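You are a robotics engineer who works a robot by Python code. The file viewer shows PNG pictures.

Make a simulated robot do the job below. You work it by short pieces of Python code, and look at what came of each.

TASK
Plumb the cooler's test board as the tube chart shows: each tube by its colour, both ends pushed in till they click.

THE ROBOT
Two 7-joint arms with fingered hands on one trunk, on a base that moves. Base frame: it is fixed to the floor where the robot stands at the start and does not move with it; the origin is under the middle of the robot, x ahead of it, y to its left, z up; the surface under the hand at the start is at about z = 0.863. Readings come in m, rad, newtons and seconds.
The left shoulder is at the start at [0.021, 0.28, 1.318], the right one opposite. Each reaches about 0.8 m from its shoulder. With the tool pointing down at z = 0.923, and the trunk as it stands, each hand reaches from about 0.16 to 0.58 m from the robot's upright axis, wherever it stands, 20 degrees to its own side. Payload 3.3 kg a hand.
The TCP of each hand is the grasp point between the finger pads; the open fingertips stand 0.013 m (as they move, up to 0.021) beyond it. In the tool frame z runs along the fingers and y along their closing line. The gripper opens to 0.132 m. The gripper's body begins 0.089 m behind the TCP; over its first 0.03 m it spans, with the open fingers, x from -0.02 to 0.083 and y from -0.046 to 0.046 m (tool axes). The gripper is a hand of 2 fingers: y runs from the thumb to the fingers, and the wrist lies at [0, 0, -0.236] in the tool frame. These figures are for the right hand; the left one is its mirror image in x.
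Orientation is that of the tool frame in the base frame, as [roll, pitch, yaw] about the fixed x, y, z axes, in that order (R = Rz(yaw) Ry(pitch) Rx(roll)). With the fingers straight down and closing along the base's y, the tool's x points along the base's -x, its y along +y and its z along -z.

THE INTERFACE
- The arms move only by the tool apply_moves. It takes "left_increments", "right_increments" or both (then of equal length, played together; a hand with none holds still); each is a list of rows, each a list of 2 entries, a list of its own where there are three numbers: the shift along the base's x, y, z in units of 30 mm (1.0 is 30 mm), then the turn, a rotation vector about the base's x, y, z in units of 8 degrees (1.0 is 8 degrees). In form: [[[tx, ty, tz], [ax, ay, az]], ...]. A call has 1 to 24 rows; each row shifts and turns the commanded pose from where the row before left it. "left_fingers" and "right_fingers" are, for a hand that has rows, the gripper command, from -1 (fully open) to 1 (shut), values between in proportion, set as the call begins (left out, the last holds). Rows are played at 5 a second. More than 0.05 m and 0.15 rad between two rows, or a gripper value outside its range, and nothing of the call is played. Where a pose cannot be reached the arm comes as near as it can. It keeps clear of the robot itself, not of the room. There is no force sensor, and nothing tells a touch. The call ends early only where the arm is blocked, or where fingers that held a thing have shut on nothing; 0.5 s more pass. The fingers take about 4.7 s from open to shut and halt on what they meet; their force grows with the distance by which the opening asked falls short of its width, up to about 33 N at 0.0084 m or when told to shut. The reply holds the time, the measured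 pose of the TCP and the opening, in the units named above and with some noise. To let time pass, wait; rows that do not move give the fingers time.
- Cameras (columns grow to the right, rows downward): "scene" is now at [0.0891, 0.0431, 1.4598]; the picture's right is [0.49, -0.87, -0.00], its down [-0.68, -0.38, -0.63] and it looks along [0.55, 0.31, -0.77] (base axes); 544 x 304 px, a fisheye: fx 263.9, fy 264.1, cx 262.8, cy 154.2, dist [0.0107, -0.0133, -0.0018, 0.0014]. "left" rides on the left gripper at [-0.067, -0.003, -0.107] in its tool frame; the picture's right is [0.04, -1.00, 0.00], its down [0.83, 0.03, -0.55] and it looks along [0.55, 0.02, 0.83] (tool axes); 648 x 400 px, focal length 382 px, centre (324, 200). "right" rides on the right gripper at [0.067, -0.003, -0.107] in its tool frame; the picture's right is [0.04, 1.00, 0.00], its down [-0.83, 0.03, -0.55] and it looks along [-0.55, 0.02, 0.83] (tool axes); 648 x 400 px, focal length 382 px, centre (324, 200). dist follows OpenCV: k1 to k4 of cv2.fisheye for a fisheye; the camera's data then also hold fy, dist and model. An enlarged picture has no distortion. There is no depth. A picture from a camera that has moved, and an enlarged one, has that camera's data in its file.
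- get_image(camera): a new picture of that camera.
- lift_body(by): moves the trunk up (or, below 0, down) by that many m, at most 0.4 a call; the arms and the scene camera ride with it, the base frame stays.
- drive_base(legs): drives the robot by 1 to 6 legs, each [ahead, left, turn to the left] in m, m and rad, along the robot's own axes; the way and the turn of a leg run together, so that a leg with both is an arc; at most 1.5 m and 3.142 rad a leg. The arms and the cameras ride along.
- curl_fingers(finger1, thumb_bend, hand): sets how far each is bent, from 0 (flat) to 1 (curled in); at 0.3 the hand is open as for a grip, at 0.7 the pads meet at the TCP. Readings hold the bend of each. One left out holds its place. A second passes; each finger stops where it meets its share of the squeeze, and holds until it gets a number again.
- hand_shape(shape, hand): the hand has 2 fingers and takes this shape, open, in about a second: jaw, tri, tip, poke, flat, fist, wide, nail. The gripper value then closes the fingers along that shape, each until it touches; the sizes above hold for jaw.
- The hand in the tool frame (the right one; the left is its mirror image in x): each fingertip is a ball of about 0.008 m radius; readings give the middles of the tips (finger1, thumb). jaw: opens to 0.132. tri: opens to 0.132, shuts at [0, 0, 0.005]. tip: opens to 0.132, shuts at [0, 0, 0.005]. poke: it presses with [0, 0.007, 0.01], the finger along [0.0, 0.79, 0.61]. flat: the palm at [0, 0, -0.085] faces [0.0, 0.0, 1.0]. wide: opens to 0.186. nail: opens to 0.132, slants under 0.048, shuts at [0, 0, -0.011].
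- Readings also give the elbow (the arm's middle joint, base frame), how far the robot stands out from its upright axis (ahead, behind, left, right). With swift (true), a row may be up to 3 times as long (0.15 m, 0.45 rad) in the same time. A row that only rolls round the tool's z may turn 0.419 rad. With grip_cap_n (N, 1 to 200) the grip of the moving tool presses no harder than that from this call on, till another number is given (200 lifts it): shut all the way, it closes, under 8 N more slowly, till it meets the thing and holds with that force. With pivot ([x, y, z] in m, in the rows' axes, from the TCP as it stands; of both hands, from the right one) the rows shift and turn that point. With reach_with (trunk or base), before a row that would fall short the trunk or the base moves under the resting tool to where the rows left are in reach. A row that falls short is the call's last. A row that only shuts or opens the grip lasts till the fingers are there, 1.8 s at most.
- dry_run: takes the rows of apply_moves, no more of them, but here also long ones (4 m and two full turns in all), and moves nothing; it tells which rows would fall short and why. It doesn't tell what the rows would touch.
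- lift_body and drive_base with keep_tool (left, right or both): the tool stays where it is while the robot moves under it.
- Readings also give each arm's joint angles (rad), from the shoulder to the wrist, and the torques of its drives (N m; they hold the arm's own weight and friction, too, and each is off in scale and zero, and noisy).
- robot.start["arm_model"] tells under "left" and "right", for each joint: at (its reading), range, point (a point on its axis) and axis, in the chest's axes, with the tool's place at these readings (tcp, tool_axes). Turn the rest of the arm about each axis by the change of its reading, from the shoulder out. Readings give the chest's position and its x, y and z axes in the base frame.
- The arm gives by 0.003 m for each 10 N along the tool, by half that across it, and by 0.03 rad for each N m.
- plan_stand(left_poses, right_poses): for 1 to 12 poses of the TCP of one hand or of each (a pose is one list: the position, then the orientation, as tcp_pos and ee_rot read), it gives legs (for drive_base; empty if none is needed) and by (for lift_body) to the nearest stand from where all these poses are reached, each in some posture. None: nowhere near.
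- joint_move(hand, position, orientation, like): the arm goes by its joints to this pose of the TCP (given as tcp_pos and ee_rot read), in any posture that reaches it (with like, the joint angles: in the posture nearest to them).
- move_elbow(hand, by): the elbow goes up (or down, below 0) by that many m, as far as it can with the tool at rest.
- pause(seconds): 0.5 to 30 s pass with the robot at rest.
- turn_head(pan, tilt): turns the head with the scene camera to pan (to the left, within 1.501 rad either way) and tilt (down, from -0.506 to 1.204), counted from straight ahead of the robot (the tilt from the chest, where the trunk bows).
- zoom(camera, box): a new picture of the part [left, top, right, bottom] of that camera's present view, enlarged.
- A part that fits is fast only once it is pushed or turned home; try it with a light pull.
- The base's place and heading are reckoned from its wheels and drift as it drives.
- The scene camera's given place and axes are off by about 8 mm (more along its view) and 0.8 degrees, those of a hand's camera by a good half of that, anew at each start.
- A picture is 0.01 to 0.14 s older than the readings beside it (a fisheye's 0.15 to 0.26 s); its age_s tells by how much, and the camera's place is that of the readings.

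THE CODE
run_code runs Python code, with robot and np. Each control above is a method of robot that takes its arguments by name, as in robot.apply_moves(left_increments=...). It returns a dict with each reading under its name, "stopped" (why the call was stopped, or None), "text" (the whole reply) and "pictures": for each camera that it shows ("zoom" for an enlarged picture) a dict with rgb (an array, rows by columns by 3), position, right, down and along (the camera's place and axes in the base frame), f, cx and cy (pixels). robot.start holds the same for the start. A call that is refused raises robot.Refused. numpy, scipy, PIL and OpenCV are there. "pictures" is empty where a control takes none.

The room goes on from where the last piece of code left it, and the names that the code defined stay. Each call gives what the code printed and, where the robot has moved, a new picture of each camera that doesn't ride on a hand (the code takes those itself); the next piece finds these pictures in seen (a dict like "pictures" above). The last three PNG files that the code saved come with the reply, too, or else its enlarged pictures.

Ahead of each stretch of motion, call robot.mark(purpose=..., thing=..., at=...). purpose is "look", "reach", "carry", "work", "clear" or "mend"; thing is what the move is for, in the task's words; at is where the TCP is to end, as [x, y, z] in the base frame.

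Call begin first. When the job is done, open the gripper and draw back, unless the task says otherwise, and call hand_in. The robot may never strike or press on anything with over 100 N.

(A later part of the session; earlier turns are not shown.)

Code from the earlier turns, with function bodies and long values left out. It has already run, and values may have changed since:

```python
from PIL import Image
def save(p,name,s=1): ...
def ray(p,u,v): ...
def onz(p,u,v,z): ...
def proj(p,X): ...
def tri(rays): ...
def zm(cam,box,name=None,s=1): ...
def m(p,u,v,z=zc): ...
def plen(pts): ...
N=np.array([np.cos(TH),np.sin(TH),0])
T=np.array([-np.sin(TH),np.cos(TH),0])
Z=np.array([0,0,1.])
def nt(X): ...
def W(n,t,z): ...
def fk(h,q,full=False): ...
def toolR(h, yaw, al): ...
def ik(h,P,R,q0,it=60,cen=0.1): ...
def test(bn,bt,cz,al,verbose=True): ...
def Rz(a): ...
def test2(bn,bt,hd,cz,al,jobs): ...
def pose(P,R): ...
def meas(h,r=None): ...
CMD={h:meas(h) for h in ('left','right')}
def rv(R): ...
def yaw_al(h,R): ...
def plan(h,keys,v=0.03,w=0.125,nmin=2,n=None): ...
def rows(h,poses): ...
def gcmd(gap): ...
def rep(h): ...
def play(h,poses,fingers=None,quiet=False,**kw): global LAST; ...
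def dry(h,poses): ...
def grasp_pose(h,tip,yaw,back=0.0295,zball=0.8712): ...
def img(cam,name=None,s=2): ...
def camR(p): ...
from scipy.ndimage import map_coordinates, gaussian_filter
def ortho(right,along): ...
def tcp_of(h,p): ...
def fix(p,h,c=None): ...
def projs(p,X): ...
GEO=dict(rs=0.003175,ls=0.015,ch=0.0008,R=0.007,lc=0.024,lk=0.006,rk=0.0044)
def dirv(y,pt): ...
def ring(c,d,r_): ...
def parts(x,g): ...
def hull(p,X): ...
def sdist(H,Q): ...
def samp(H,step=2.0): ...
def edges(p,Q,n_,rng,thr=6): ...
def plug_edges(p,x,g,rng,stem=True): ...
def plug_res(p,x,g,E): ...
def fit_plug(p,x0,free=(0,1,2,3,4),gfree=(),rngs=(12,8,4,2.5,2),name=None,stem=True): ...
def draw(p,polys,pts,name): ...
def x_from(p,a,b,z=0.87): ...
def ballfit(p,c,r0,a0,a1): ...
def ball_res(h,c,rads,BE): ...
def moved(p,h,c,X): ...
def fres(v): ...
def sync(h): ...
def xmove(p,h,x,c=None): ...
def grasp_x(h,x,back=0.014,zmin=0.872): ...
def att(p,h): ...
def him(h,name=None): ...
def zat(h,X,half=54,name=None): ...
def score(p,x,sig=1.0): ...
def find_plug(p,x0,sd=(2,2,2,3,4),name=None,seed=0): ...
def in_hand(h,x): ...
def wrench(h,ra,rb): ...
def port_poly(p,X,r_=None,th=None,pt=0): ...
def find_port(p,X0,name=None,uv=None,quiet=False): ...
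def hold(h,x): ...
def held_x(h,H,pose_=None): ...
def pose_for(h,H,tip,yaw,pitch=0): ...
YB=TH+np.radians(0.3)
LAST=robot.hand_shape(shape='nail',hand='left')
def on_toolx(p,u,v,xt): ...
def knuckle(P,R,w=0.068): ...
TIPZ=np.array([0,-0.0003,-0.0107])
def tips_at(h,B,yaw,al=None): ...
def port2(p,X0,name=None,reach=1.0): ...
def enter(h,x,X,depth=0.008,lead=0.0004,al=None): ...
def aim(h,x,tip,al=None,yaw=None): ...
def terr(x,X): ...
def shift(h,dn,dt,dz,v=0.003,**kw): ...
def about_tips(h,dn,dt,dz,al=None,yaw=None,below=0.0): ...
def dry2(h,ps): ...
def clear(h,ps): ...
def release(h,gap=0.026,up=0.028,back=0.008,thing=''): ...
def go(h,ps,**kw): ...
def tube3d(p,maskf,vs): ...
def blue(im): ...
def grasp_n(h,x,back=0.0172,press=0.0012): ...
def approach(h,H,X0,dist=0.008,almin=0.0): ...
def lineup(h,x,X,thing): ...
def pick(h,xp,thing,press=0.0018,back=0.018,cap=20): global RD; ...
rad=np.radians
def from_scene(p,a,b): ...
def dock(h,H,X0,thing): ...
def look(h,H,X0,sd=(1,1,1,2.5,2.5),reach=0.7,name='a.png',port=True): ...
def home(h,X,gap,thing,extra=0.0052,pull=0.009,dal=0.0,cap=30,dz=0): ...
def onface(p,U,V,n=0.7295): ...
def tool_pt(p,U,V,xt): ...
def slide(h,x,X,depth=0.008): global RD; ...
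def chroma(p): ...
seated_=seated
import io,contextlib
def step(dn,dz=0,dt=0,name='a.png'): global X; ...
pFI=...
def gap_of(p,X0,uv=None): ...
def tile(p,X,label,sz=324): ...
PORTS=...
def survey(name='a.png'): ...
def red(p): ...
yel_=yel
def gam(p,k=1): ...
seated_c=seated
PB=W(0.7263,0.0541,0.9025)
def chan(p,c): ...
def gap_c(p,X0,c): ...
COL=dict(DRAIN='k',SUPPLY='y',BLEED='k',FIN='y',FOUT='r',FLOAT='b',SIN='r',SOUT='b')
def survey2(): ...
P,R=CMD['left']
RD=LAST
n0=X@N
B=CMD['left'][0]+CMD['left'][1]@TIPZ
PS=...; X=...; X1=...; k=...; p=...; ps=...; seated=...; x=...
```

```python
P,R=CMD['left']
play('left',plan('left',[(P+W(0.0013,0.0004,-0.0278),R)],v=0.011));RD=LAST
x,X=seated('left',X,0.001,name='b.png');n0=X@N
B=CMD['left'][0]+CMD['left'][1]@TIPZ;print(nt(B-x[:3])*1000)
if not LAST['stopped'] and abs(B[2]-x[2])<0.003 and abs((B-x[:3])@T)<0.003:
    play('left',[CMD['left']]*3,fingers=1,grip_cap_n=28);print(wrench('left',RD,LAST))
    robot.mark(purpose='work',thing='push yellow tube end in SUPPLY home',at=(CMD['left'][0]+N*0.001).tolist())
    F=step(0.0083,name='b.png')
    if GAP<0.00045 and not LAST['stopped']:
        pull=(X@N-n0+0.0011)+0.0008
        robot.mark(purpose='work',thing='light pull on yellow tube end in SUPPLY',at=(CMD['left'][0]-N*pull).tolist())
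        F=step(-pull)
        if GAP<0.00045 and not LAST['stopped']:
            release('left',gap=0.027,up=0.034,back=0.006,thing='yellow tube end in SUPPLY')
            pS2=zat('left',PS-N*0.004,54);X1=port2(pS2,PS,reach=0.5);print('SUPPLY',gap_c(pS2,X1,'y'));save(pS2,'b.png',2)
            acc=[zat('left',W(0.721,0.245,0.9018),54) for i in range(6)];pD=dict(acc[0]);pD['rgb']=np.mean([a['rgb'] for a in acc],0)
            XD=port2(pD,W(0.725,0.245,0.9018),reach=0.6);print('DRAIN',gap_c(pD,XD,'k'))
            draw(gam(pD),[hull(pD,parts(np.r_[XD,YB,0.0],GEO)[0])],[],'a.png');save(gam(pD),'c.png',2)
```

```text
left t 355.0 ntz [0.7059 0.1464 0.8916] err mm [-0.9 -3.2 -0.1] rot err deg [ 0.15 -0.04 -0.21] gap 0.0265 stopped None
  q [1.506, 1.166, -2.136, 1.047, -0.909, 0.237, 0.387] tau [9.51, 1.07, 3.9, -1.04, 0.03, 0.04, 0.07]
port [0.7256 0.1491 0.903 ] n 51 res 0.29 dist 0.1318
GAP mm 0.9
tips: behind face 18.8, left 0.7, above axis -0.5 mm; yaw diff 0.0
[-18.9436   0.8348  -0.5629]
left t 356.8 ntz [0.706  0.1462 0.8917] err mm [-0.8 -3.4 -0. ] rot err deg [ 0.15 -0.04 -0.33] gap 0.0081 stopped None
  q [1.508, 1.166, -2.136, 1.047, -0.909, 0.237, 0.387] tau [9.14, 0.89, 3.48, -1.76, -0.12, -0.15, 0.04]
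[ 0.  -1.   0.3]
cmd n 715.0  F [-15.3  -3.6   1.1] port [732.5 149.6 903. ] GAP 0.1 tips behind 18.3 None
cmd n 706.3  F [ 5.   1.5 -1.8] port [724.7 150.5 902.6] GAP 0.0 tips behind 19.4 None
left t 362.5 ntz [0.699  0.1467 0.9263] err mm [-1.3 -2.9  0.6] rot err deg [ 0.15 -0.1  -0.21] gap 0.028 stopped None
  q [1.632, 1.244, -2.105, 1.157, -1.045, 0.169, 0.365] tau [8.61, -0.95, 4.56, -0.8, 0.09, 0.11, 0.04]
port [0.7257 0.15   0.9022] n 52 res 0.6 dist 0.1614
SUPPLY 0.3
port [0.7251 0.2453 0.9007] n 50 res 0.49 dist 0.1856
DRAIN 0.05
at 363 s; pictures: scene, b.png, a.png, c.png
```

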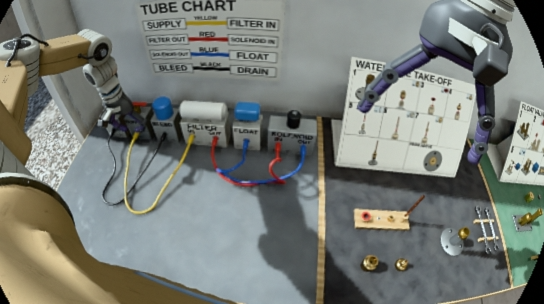

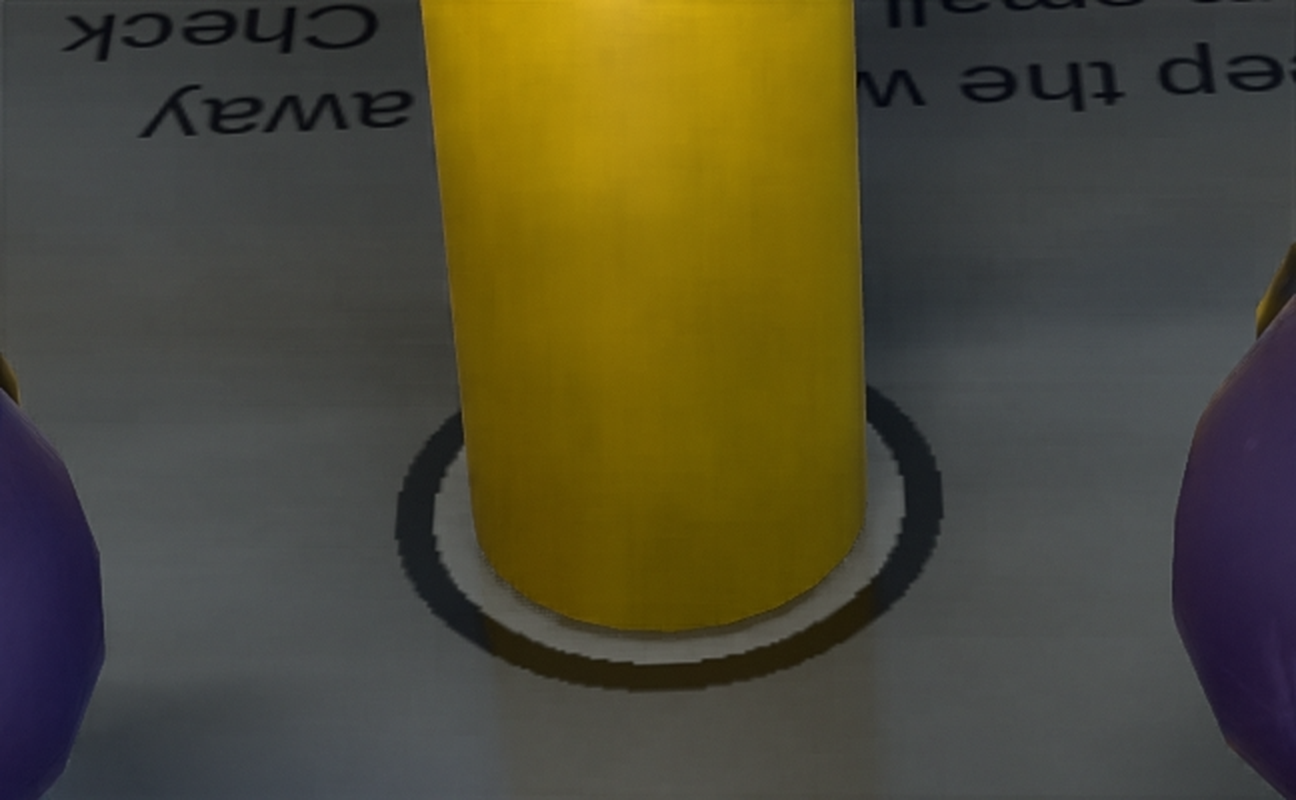

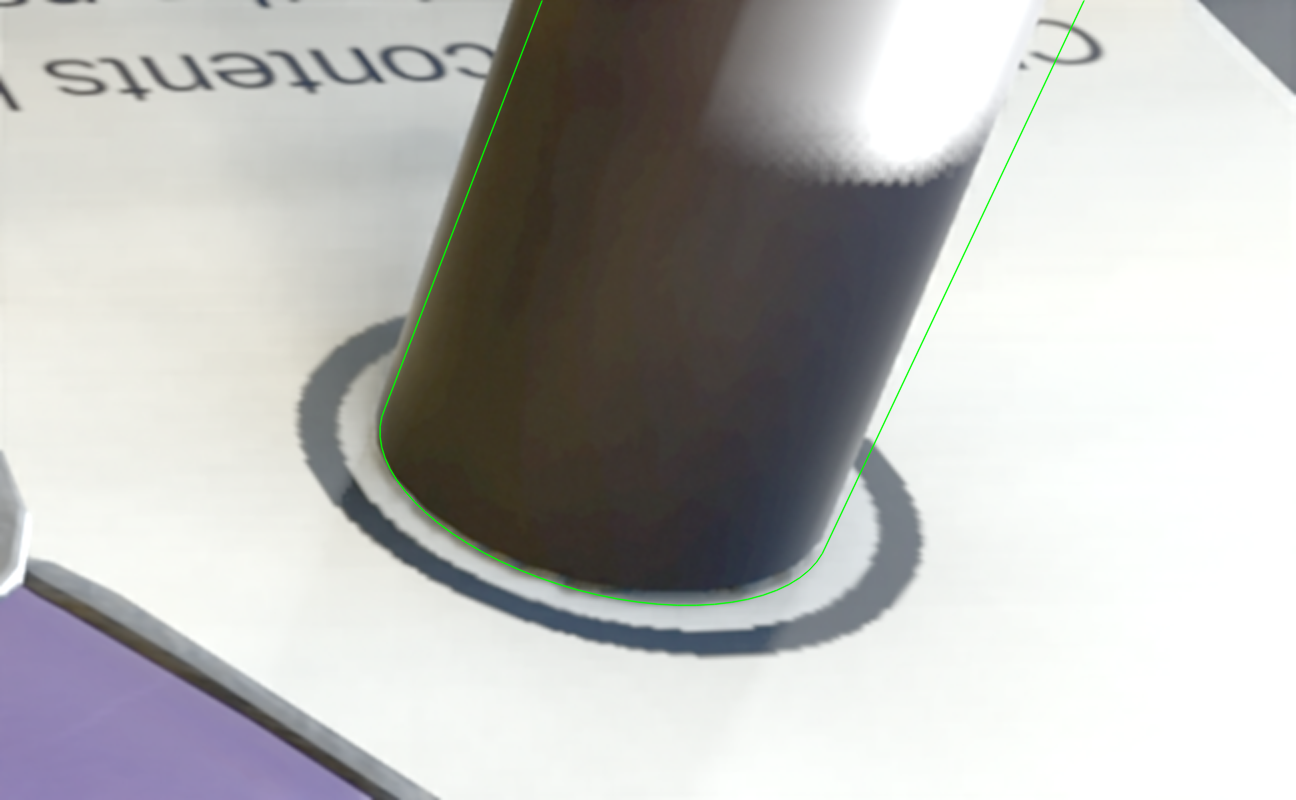

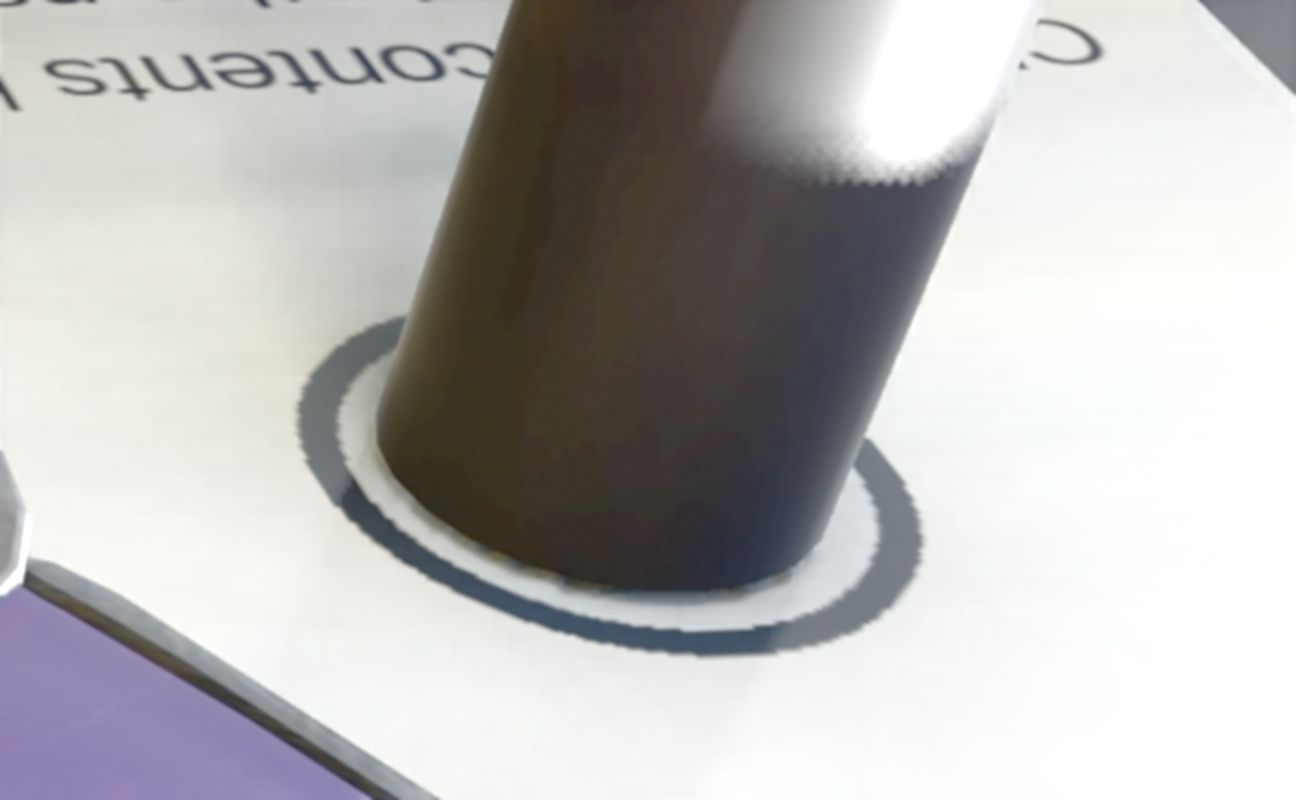

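```python
seated=seated_
PD=W(0.7245,0.2450,0.9017)
k=tips_at('left',PD+W(-0.0203,-0.0005,0.028),YB,rad(6))
robot.mark(purpose='mend',thing='black tube end in DRAIN',at=(k[0]-Z*0.028).tolist())
ps=plan('left',[tips_at('left',W(0.700,0.222,0.937),YB,rad(6)),k],v=0.017);print(len(ps),clear('left',ps))
play('left',ps)
x,X=seated('left',PD,0.001,reach=0.7)
tl=[];pr=img('right')
for nm,t_,c in [('FLOAT',-0.192,'b'),('SIN',-0.281,'r'),('SOUT',-0.351,'b')]:
    X0=W(0.731,t_,0.903);u=projs(pr,X0)[0];u=np.clip(u,[54,34],[594,366]);q=zm('right',[u[0]-54,u[1]-33.3,u[0]+54,u[1]+33.3]);tl.append(q)
Image.fromarray(np.vstack([np.hstack([tl[0]['rgb'],tl[1]['rgb']]),np.hstack([tl[2]['rgb'],pr['rgb']])]).astype(np.uint8)).save('b.png')
```

```text
8 [20 21 22 22 21 19 17 16]
left t 364.6 ntz [0.7047 0.2414 0.9177] err mm [-0.6 -2.8 -1.4] rot err deg [-0.03  0.16 -0.23] gap 0.028 stopped None
  q [1.471, 1.154, -2.204, 0.632, -0.929, 0.529, 0.094] tau [9.08, 1.55, 2.83, -2.07, 0.13, 0.06, 0.06]
port [0.7245 0.245  0.9029] n 48 res 0.23 dist 0.1517
GAP mm 0.4
tips: behind face 20.2, left -0.3, above axis 26.8 mm; yaw diff 0.0
at 365 s; pictures: scene, a.png, c.png, b.png
```

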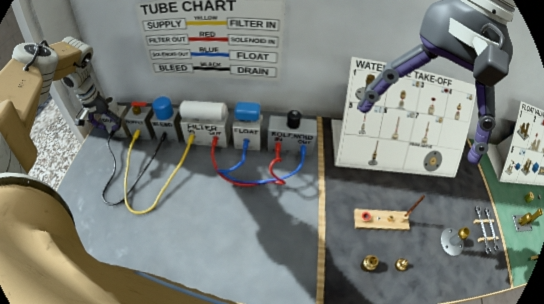

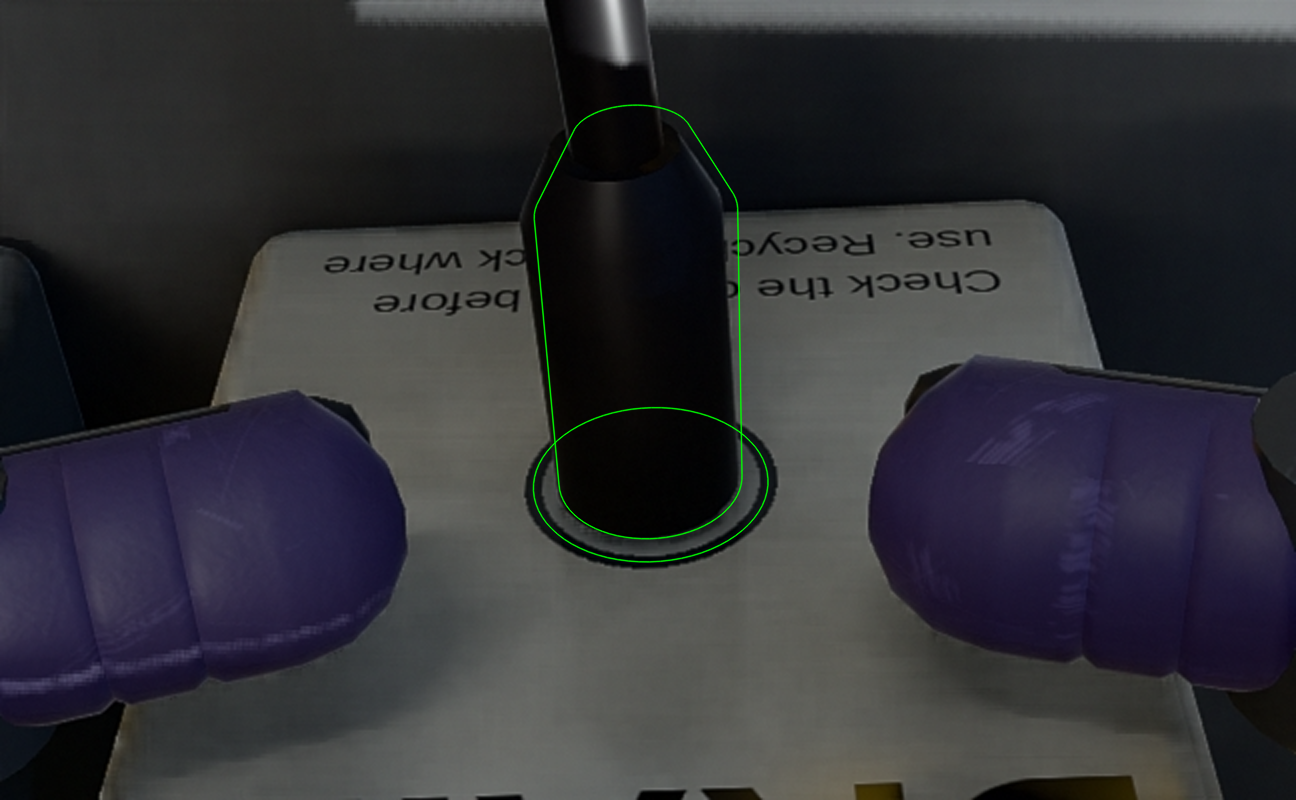

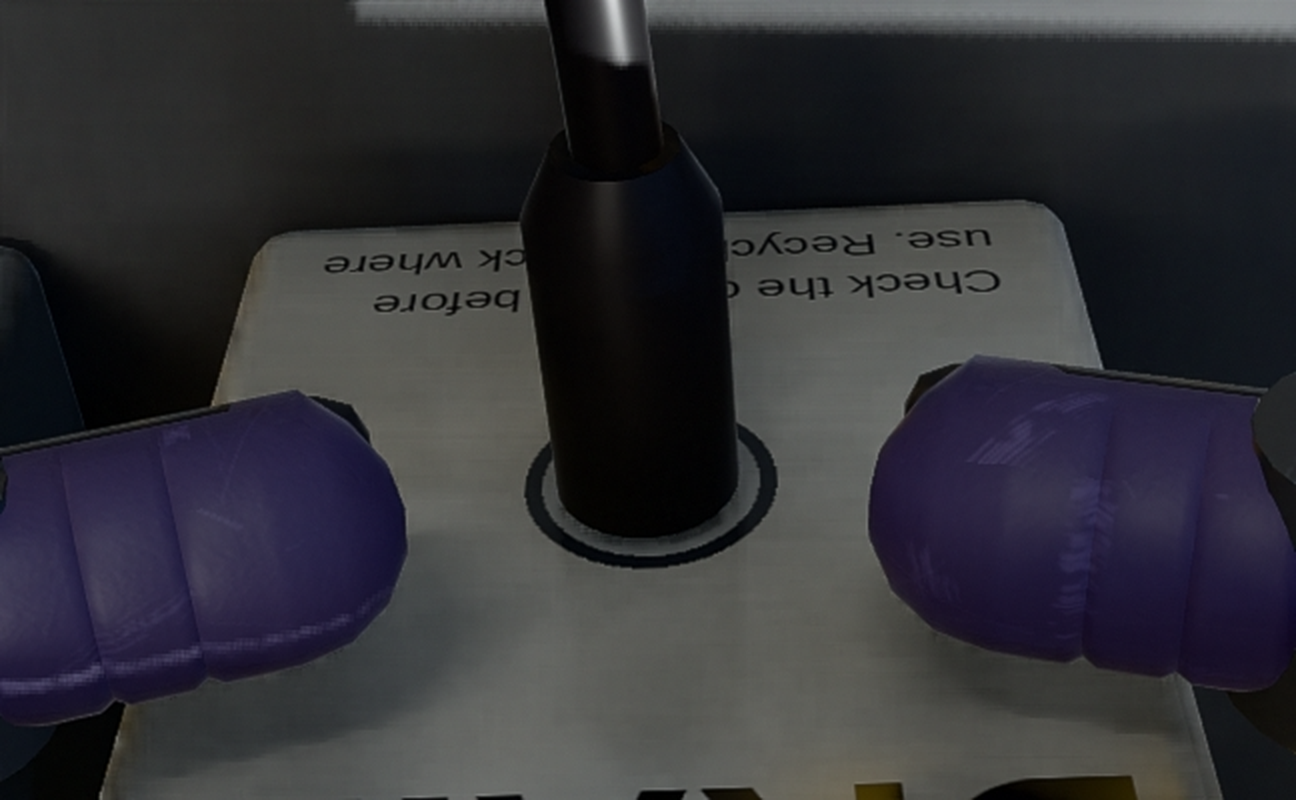

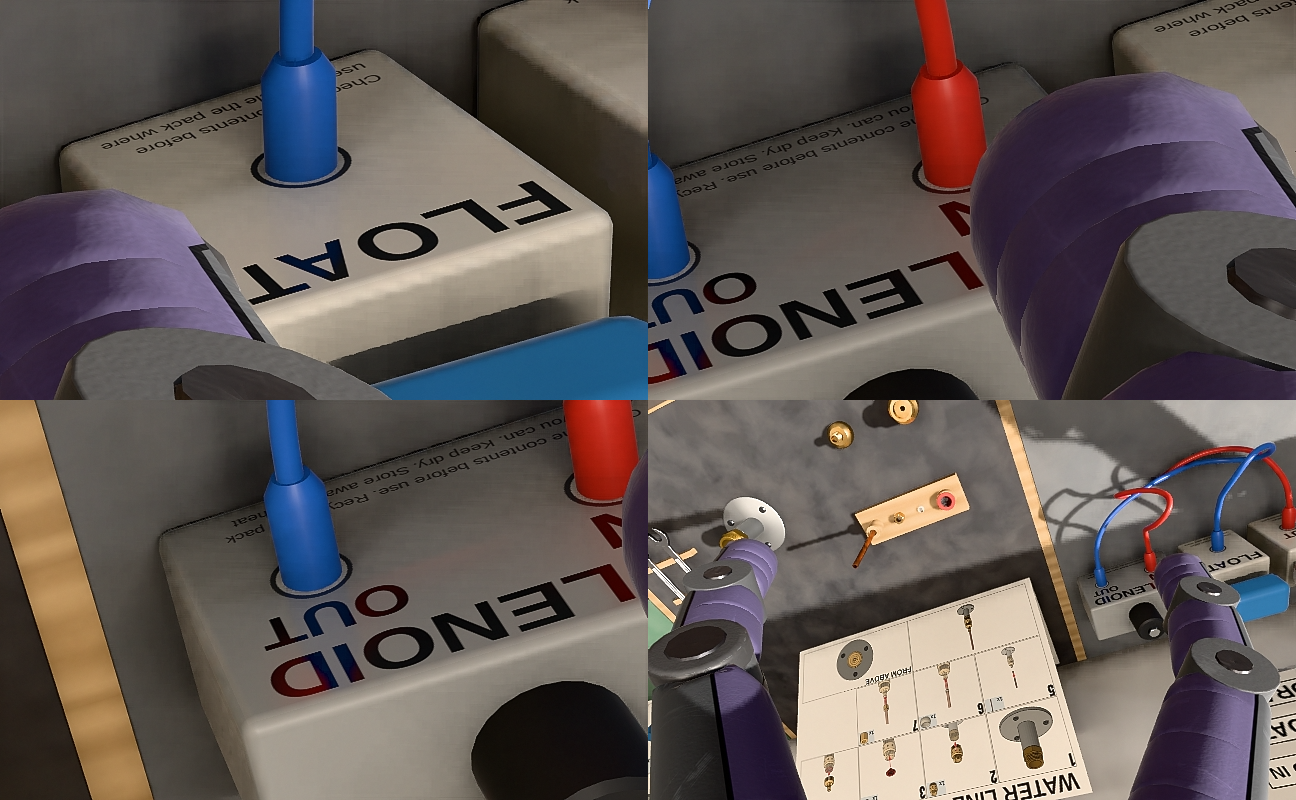

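```python
tt=[]
for (nm,t_,c),q,uv in zip([('FLOAT',-0.192,'b'),('SIN',-0.281,'r'),('SOUT',-0.351,'b')],tl,[(301,164),(306,170),(311,176)]):
    try:
        X1=find_port(q,W(0.731,t_,0.903),uv=np.array(uv,float));print(nm,gap_c(q,X1,c));tt.append(tile(q,X1,nm,432))
    except Exception as e:print(nm,e)
P,R=CMD['left']
play('left',plan('left',[(P+W(0.0013,-0.0003,-0.0268),R)],v=0.011));RD=LAST
x,X=seated('left',X,0.001,name='a.png');n0=X@N
B=CMD['left'][0]+CMD['left'][1]@TIPZ;print(nt(B-x[:3])*1000)
if not LAST['stopped'] and abs(B[2]-x[2])<0.003 and abs((B-x[:3])@T)<0.003:
    play('left',[CMD['left']]*3,fingers=1,grip_cap_n=28);print(wrench('left',RD,LAST))
    robot.mark(purpose='work',thing='push black tube end in DRAIN home',at=(CMD['left'][0]+N*0.001).tolist())
    F=step(0.0078)
    if GAP<0.00045 and not LAST['stopped']:
        pull=(X@N-n0+0.0009)+0.0007
        robot.mark(purpose='work',thing='light pull on black tube end in DRAIN',at=(CMD['left'][0]-N*pull).tolist())
        F=step(-pull)
        if GAP<0.00045 and not LAST['stopped']:
            release('left',gap=0.027,up=0.034,back=0.006,thing='black tube end in DRAIN')
            x,X=seated('left',PD,0.001,reach=0.7)
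Image.fromarray(np.hstack(tt)).save('b.png')
```

```text
port [ 0.7245 -0.1937  0.8965] n 51 res 0.25 dist 0.625
FLOAT -0.1
port [ 0.7278 -0.281   0.8942] n 29 res 0.05 dist 0.6016
SIN 0.05
port [ 0.7264 -0.3518  0.8979] n 52 res 0.21 dist 0.5846
SOUT 0.15
left t 366.8 ntz [0.7068 0.2409 0.893 ] err mm [ 0.2 -3.   0.7] rot err deg [ 0.09  0.16 -0.1 ] gap 0.028 stopped None
  q [1.335, 1.096, -2.194, 0.541, -0.826, 0.6, 0.154] tau [9.0, 3.06, 1.81, -2.71, 0.07, 0.15, 0.02]
port [0.7241 0.2445 0.9018] n 48 res 0.25 dist 0.1322
GAP mm 0.5
tips: behind face 18.7, left -0.2, above axis 1.2 mm; yaw diff 0.0
[-18.0813  -0.337    1.1374]
left t 368.5 ntz [0.7069 0.2403 0.893 ] err mm [ 0.2 -3.6  0.7] rot err deg [-0.03  0.16 -0.11] gap 0.0074 stopped None
  q [1.335, 1.094, -2.196, 0.539, -0.826, 0.602, 0.154] tau [8.65, 3.43, 1.22, -3.56, 0.06, -0.09, 0.06]
[-0.  -1.3 -0.4]
cmd n 714.4  F [-17.8  -5.1  -1.2] port [730.4 244.3 901.9] GAP 0.0 tips behind 17.1 None
cmd n 706.5  F [ 5.   0.5 -0.2] port [723.8 245.1 901.5] GAP 0.0 tips behind 18.4 None
left t 374.7 ntz [0.7    0.2405 0.9266] err mm [-0.5 -3.4  0.3] rot err deg [-0.03  0.04 -0.06] gap 0.0279 stopped None
  q [1.513, 1.208, -2.15, 0.707, -0.986, 0.449, 0.065] tau [7.9, 0.31, 2.57, -2.21, 0.21, 0.19, -0.01]
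port [0.7251 0.2451 0.9021] n 48 res 0.23 dist 0.1614
GAP mm 0.2
tips: behind face 25.3, left -0.7, above axis 35.6 mm; yaw diff 0.0
at 375 s; pictures: scene, a.png, c.png, b.png
```

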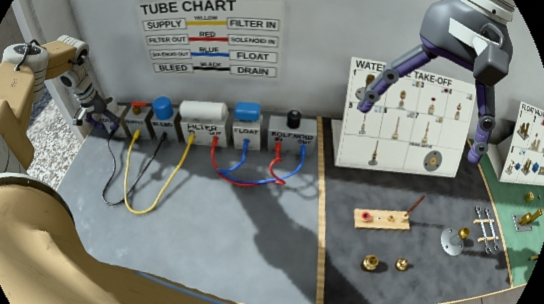

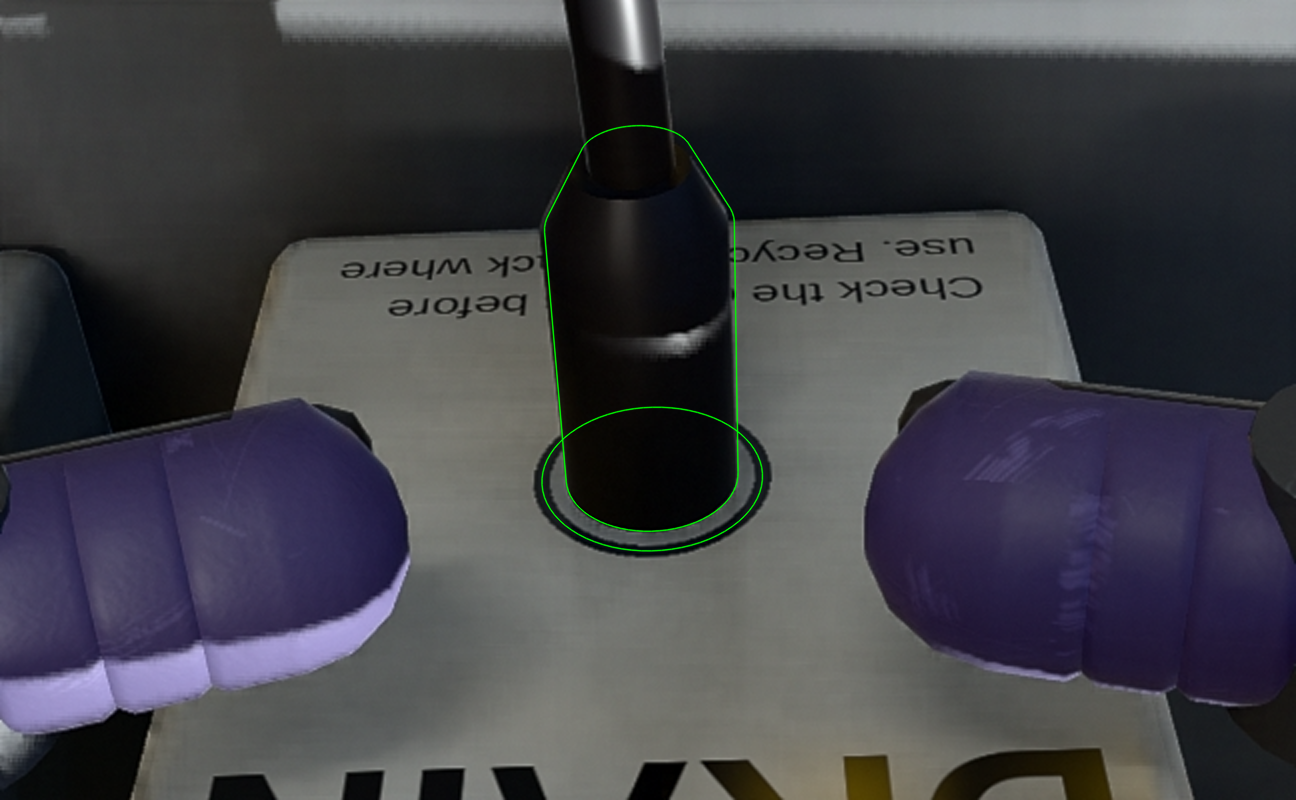

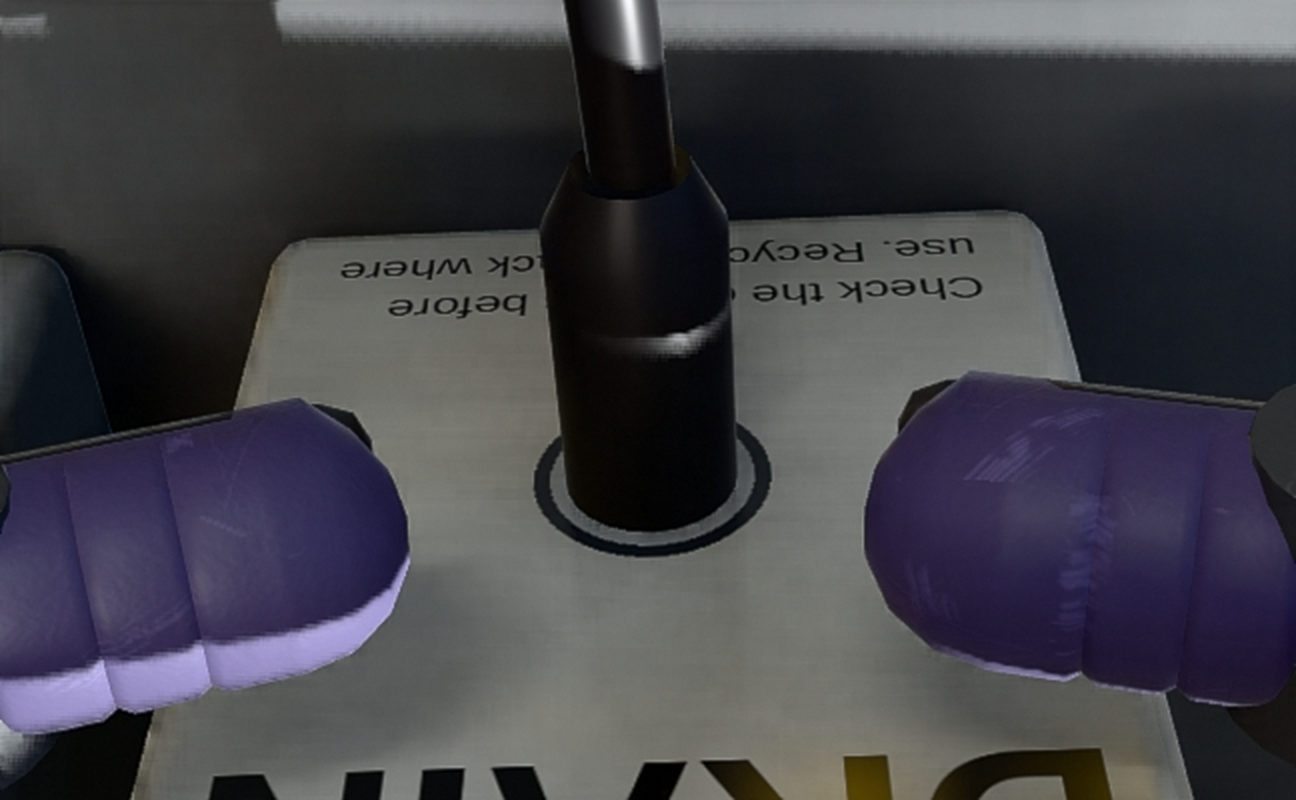

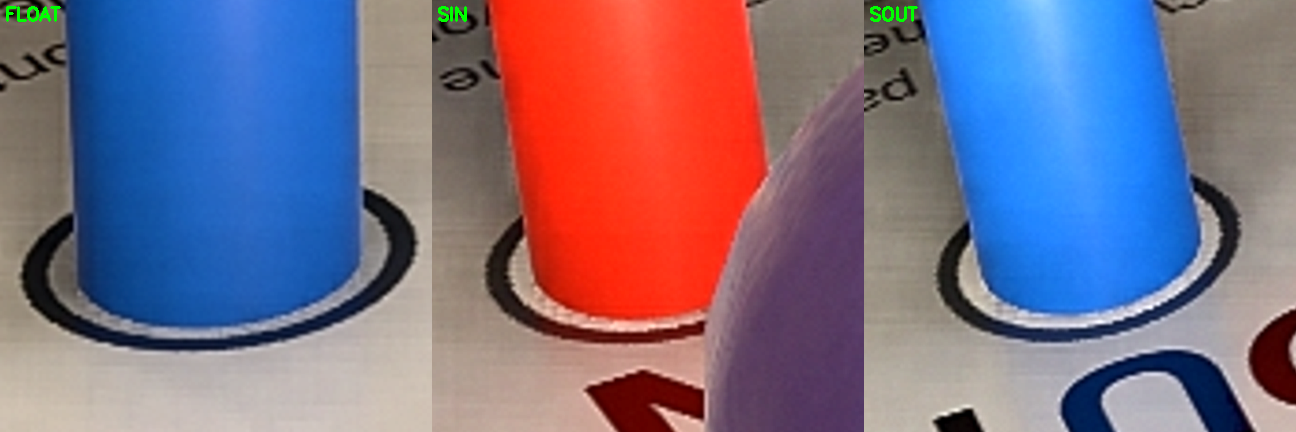

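```python
kk=[tips_at('left',W(0.675,0.235,0.99),YB,rad(9)),tips_at('left',W(0.59,0.20,1.10),YB,rad(16))]
r=robot.dry_run(left_increments=rows('left',plan('left',kk,v=0.018)));print(r['text'])
if 'every row is in reach' in r['text']:
    robot.mark(purpose='clear',thing='test board',at=kk[-1][0].tolist())
    play('left',plan('left',kk,v=0.018),fingers=-1)
    survey('a.png');survey2();pw=zm('scene',[85,0,330,230],'b.png',2)
    save(robot.start['pictures']['scene'],'c.png',2)
```

```text
every row is in reach
left fingertips at the last pose, as now bent (base frame): [[0.478, 0.388, 1.101], [0.46, 0.428, 1.102]]
left t 378.4 ntz [0.5928 0.1955 1.0906] err mm [-0.2 -4.2  0.9] rot err deg [ 0.03  0.13 -0.22] gap 0.1312 stopped None
  q [1.215, 1.936, -1.059, 1.878, -1.435, 0.068, 0.391] tau [1.24, 3.87, 6.09, -0.07, 0.37, 0.01, 0.06]
DRAIN 0.15 [0.7282 0.2466 0.921 ]
SUPPLY 0.4 [0.7196 0.1429 0.9289]
BLEED 0.45 [0.7212 0.0498 0.9255]
FIN 0.3 [ 0.7268 -0.0339  0.9177]
FOUT 0.1 [ 0.7276 -0.1041  0.9157]
FLOAT -0.15 [ 0.7247 -0.1935  0.9173]
SIN 0.05 [ 0.721  -0.282   0.9201]
SOUT 0.15 [ 0.7202 -0.3517  0.9197]
{'DRAIN': 0.35, 'SUPPLY': 0.5, 'BLEED': 0.8, 'FIN': 0.4, 'FOUT': 0.2, 'FLOAT': -0.1, 'SIN': 0.15, 'SOUT': 0.25}
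at 378 s; pictures: scene, a.png, b.png, c.png
```

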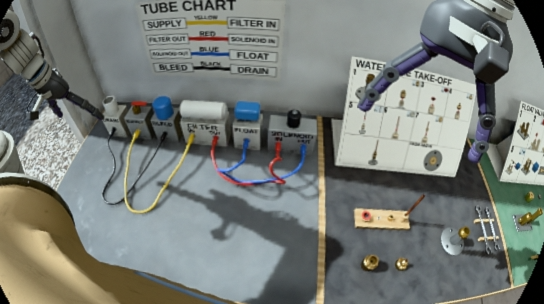

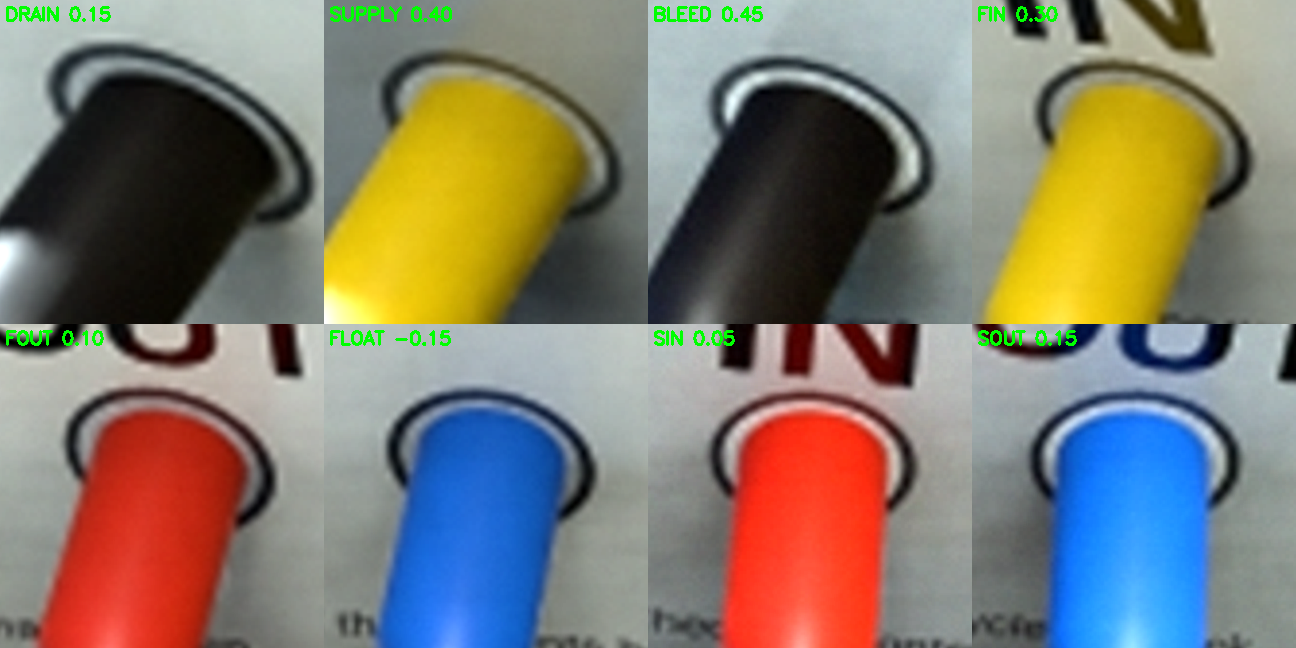

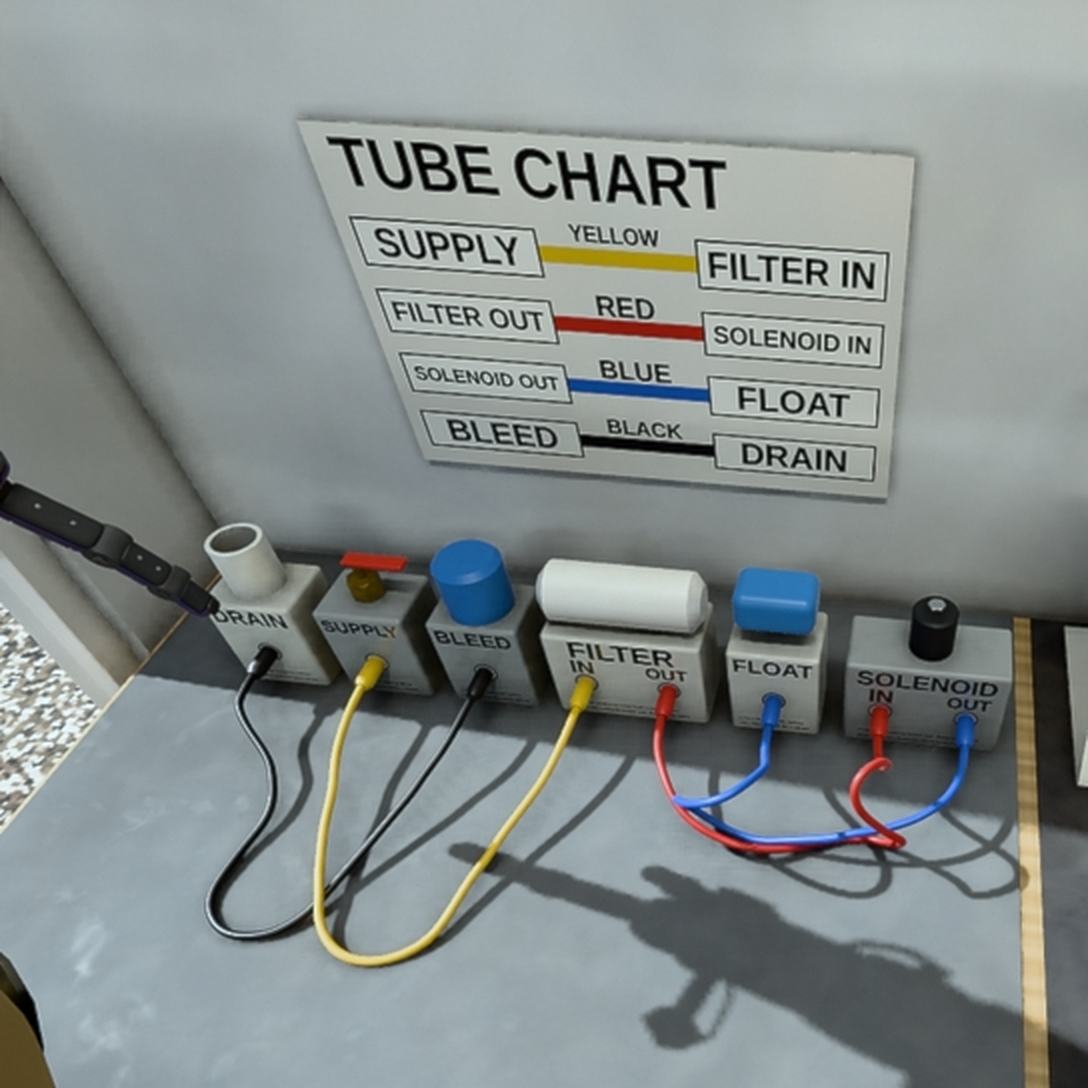

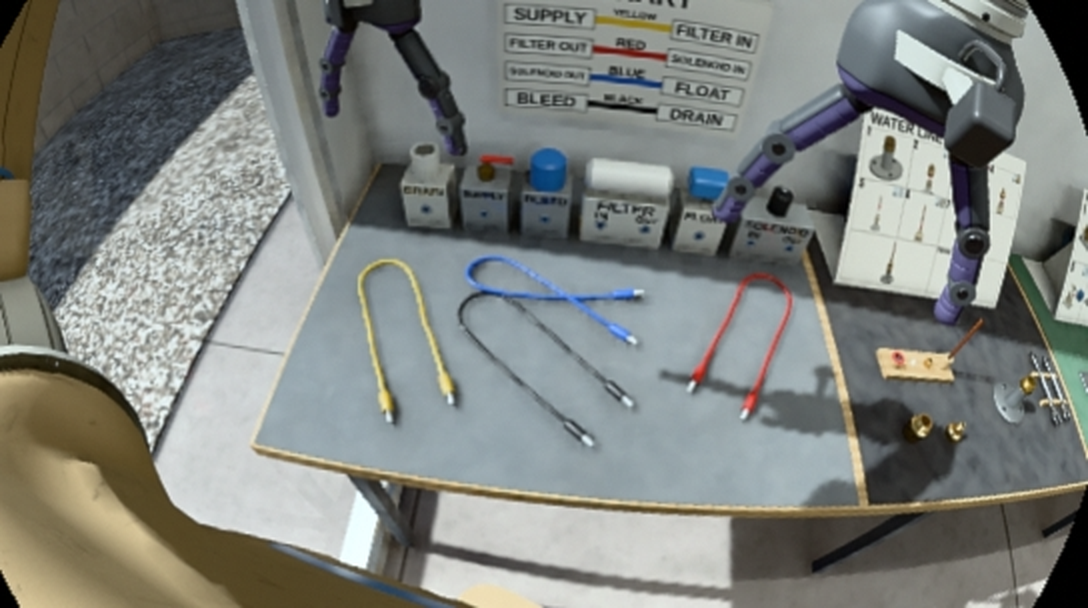

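```python
tt=[]
for nm,X0,c in [('DRAIN',PD,'k'),('SUPPLY',PS,'y'),('BLEED',PB,'k'),('FIN',W(0.7274,-0.0325,0.9025),'y')]:
    try:
        q=zat('left',X0-N*0.006,54);X1=port2(q,X0,reach=1.0);print(nm,gap_c(q,X1,c));tt.append(tile(q,X1,nm,400))
    except Exception as e:print(nm,e)
Image.fromarray(np.hstack(tt)).save('a.png')
```

```text
port [0.7246 0.2452 0.9023] n 49 res 0.28 dist 0.3558
DRAIN 0.2
port [0.7255 0.1506 0.9033] n 52 res 0.25 dist 0.3575
SUPPLY 0.35
port [0.7281 0.0554 0.9024] n 50 res 0.23 dist 0.3859
BLEED 0.1
port [ 0.7312 -0.0332  0.9007] n 51 res 0.27 dist 0.4308
FIN 0.2
at 378 s; pictures: a.png
```

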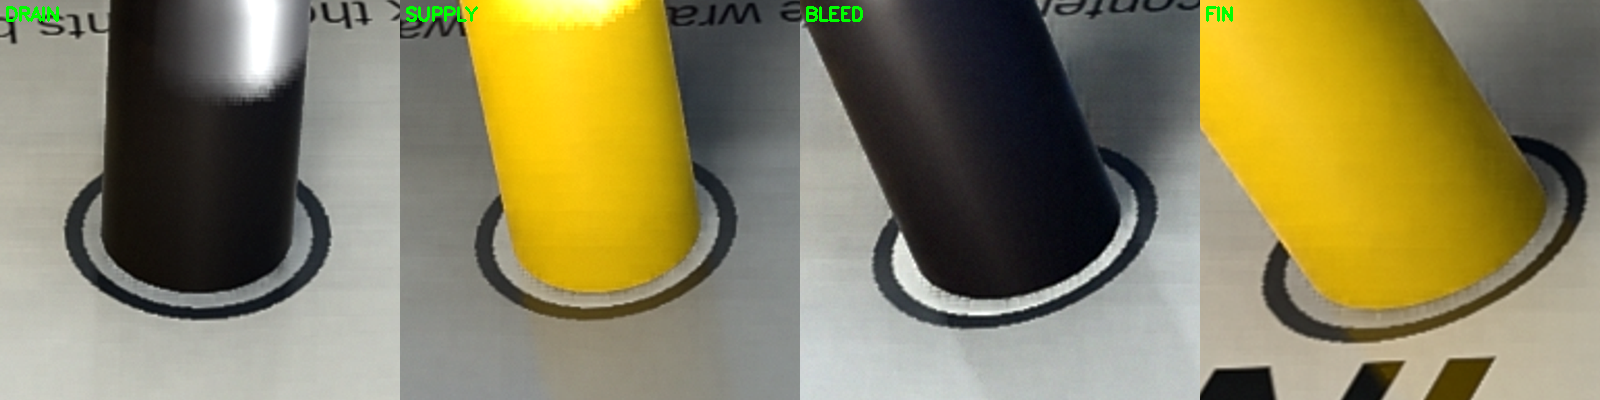

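Request:
hand_in()

```text
Handed in.
```

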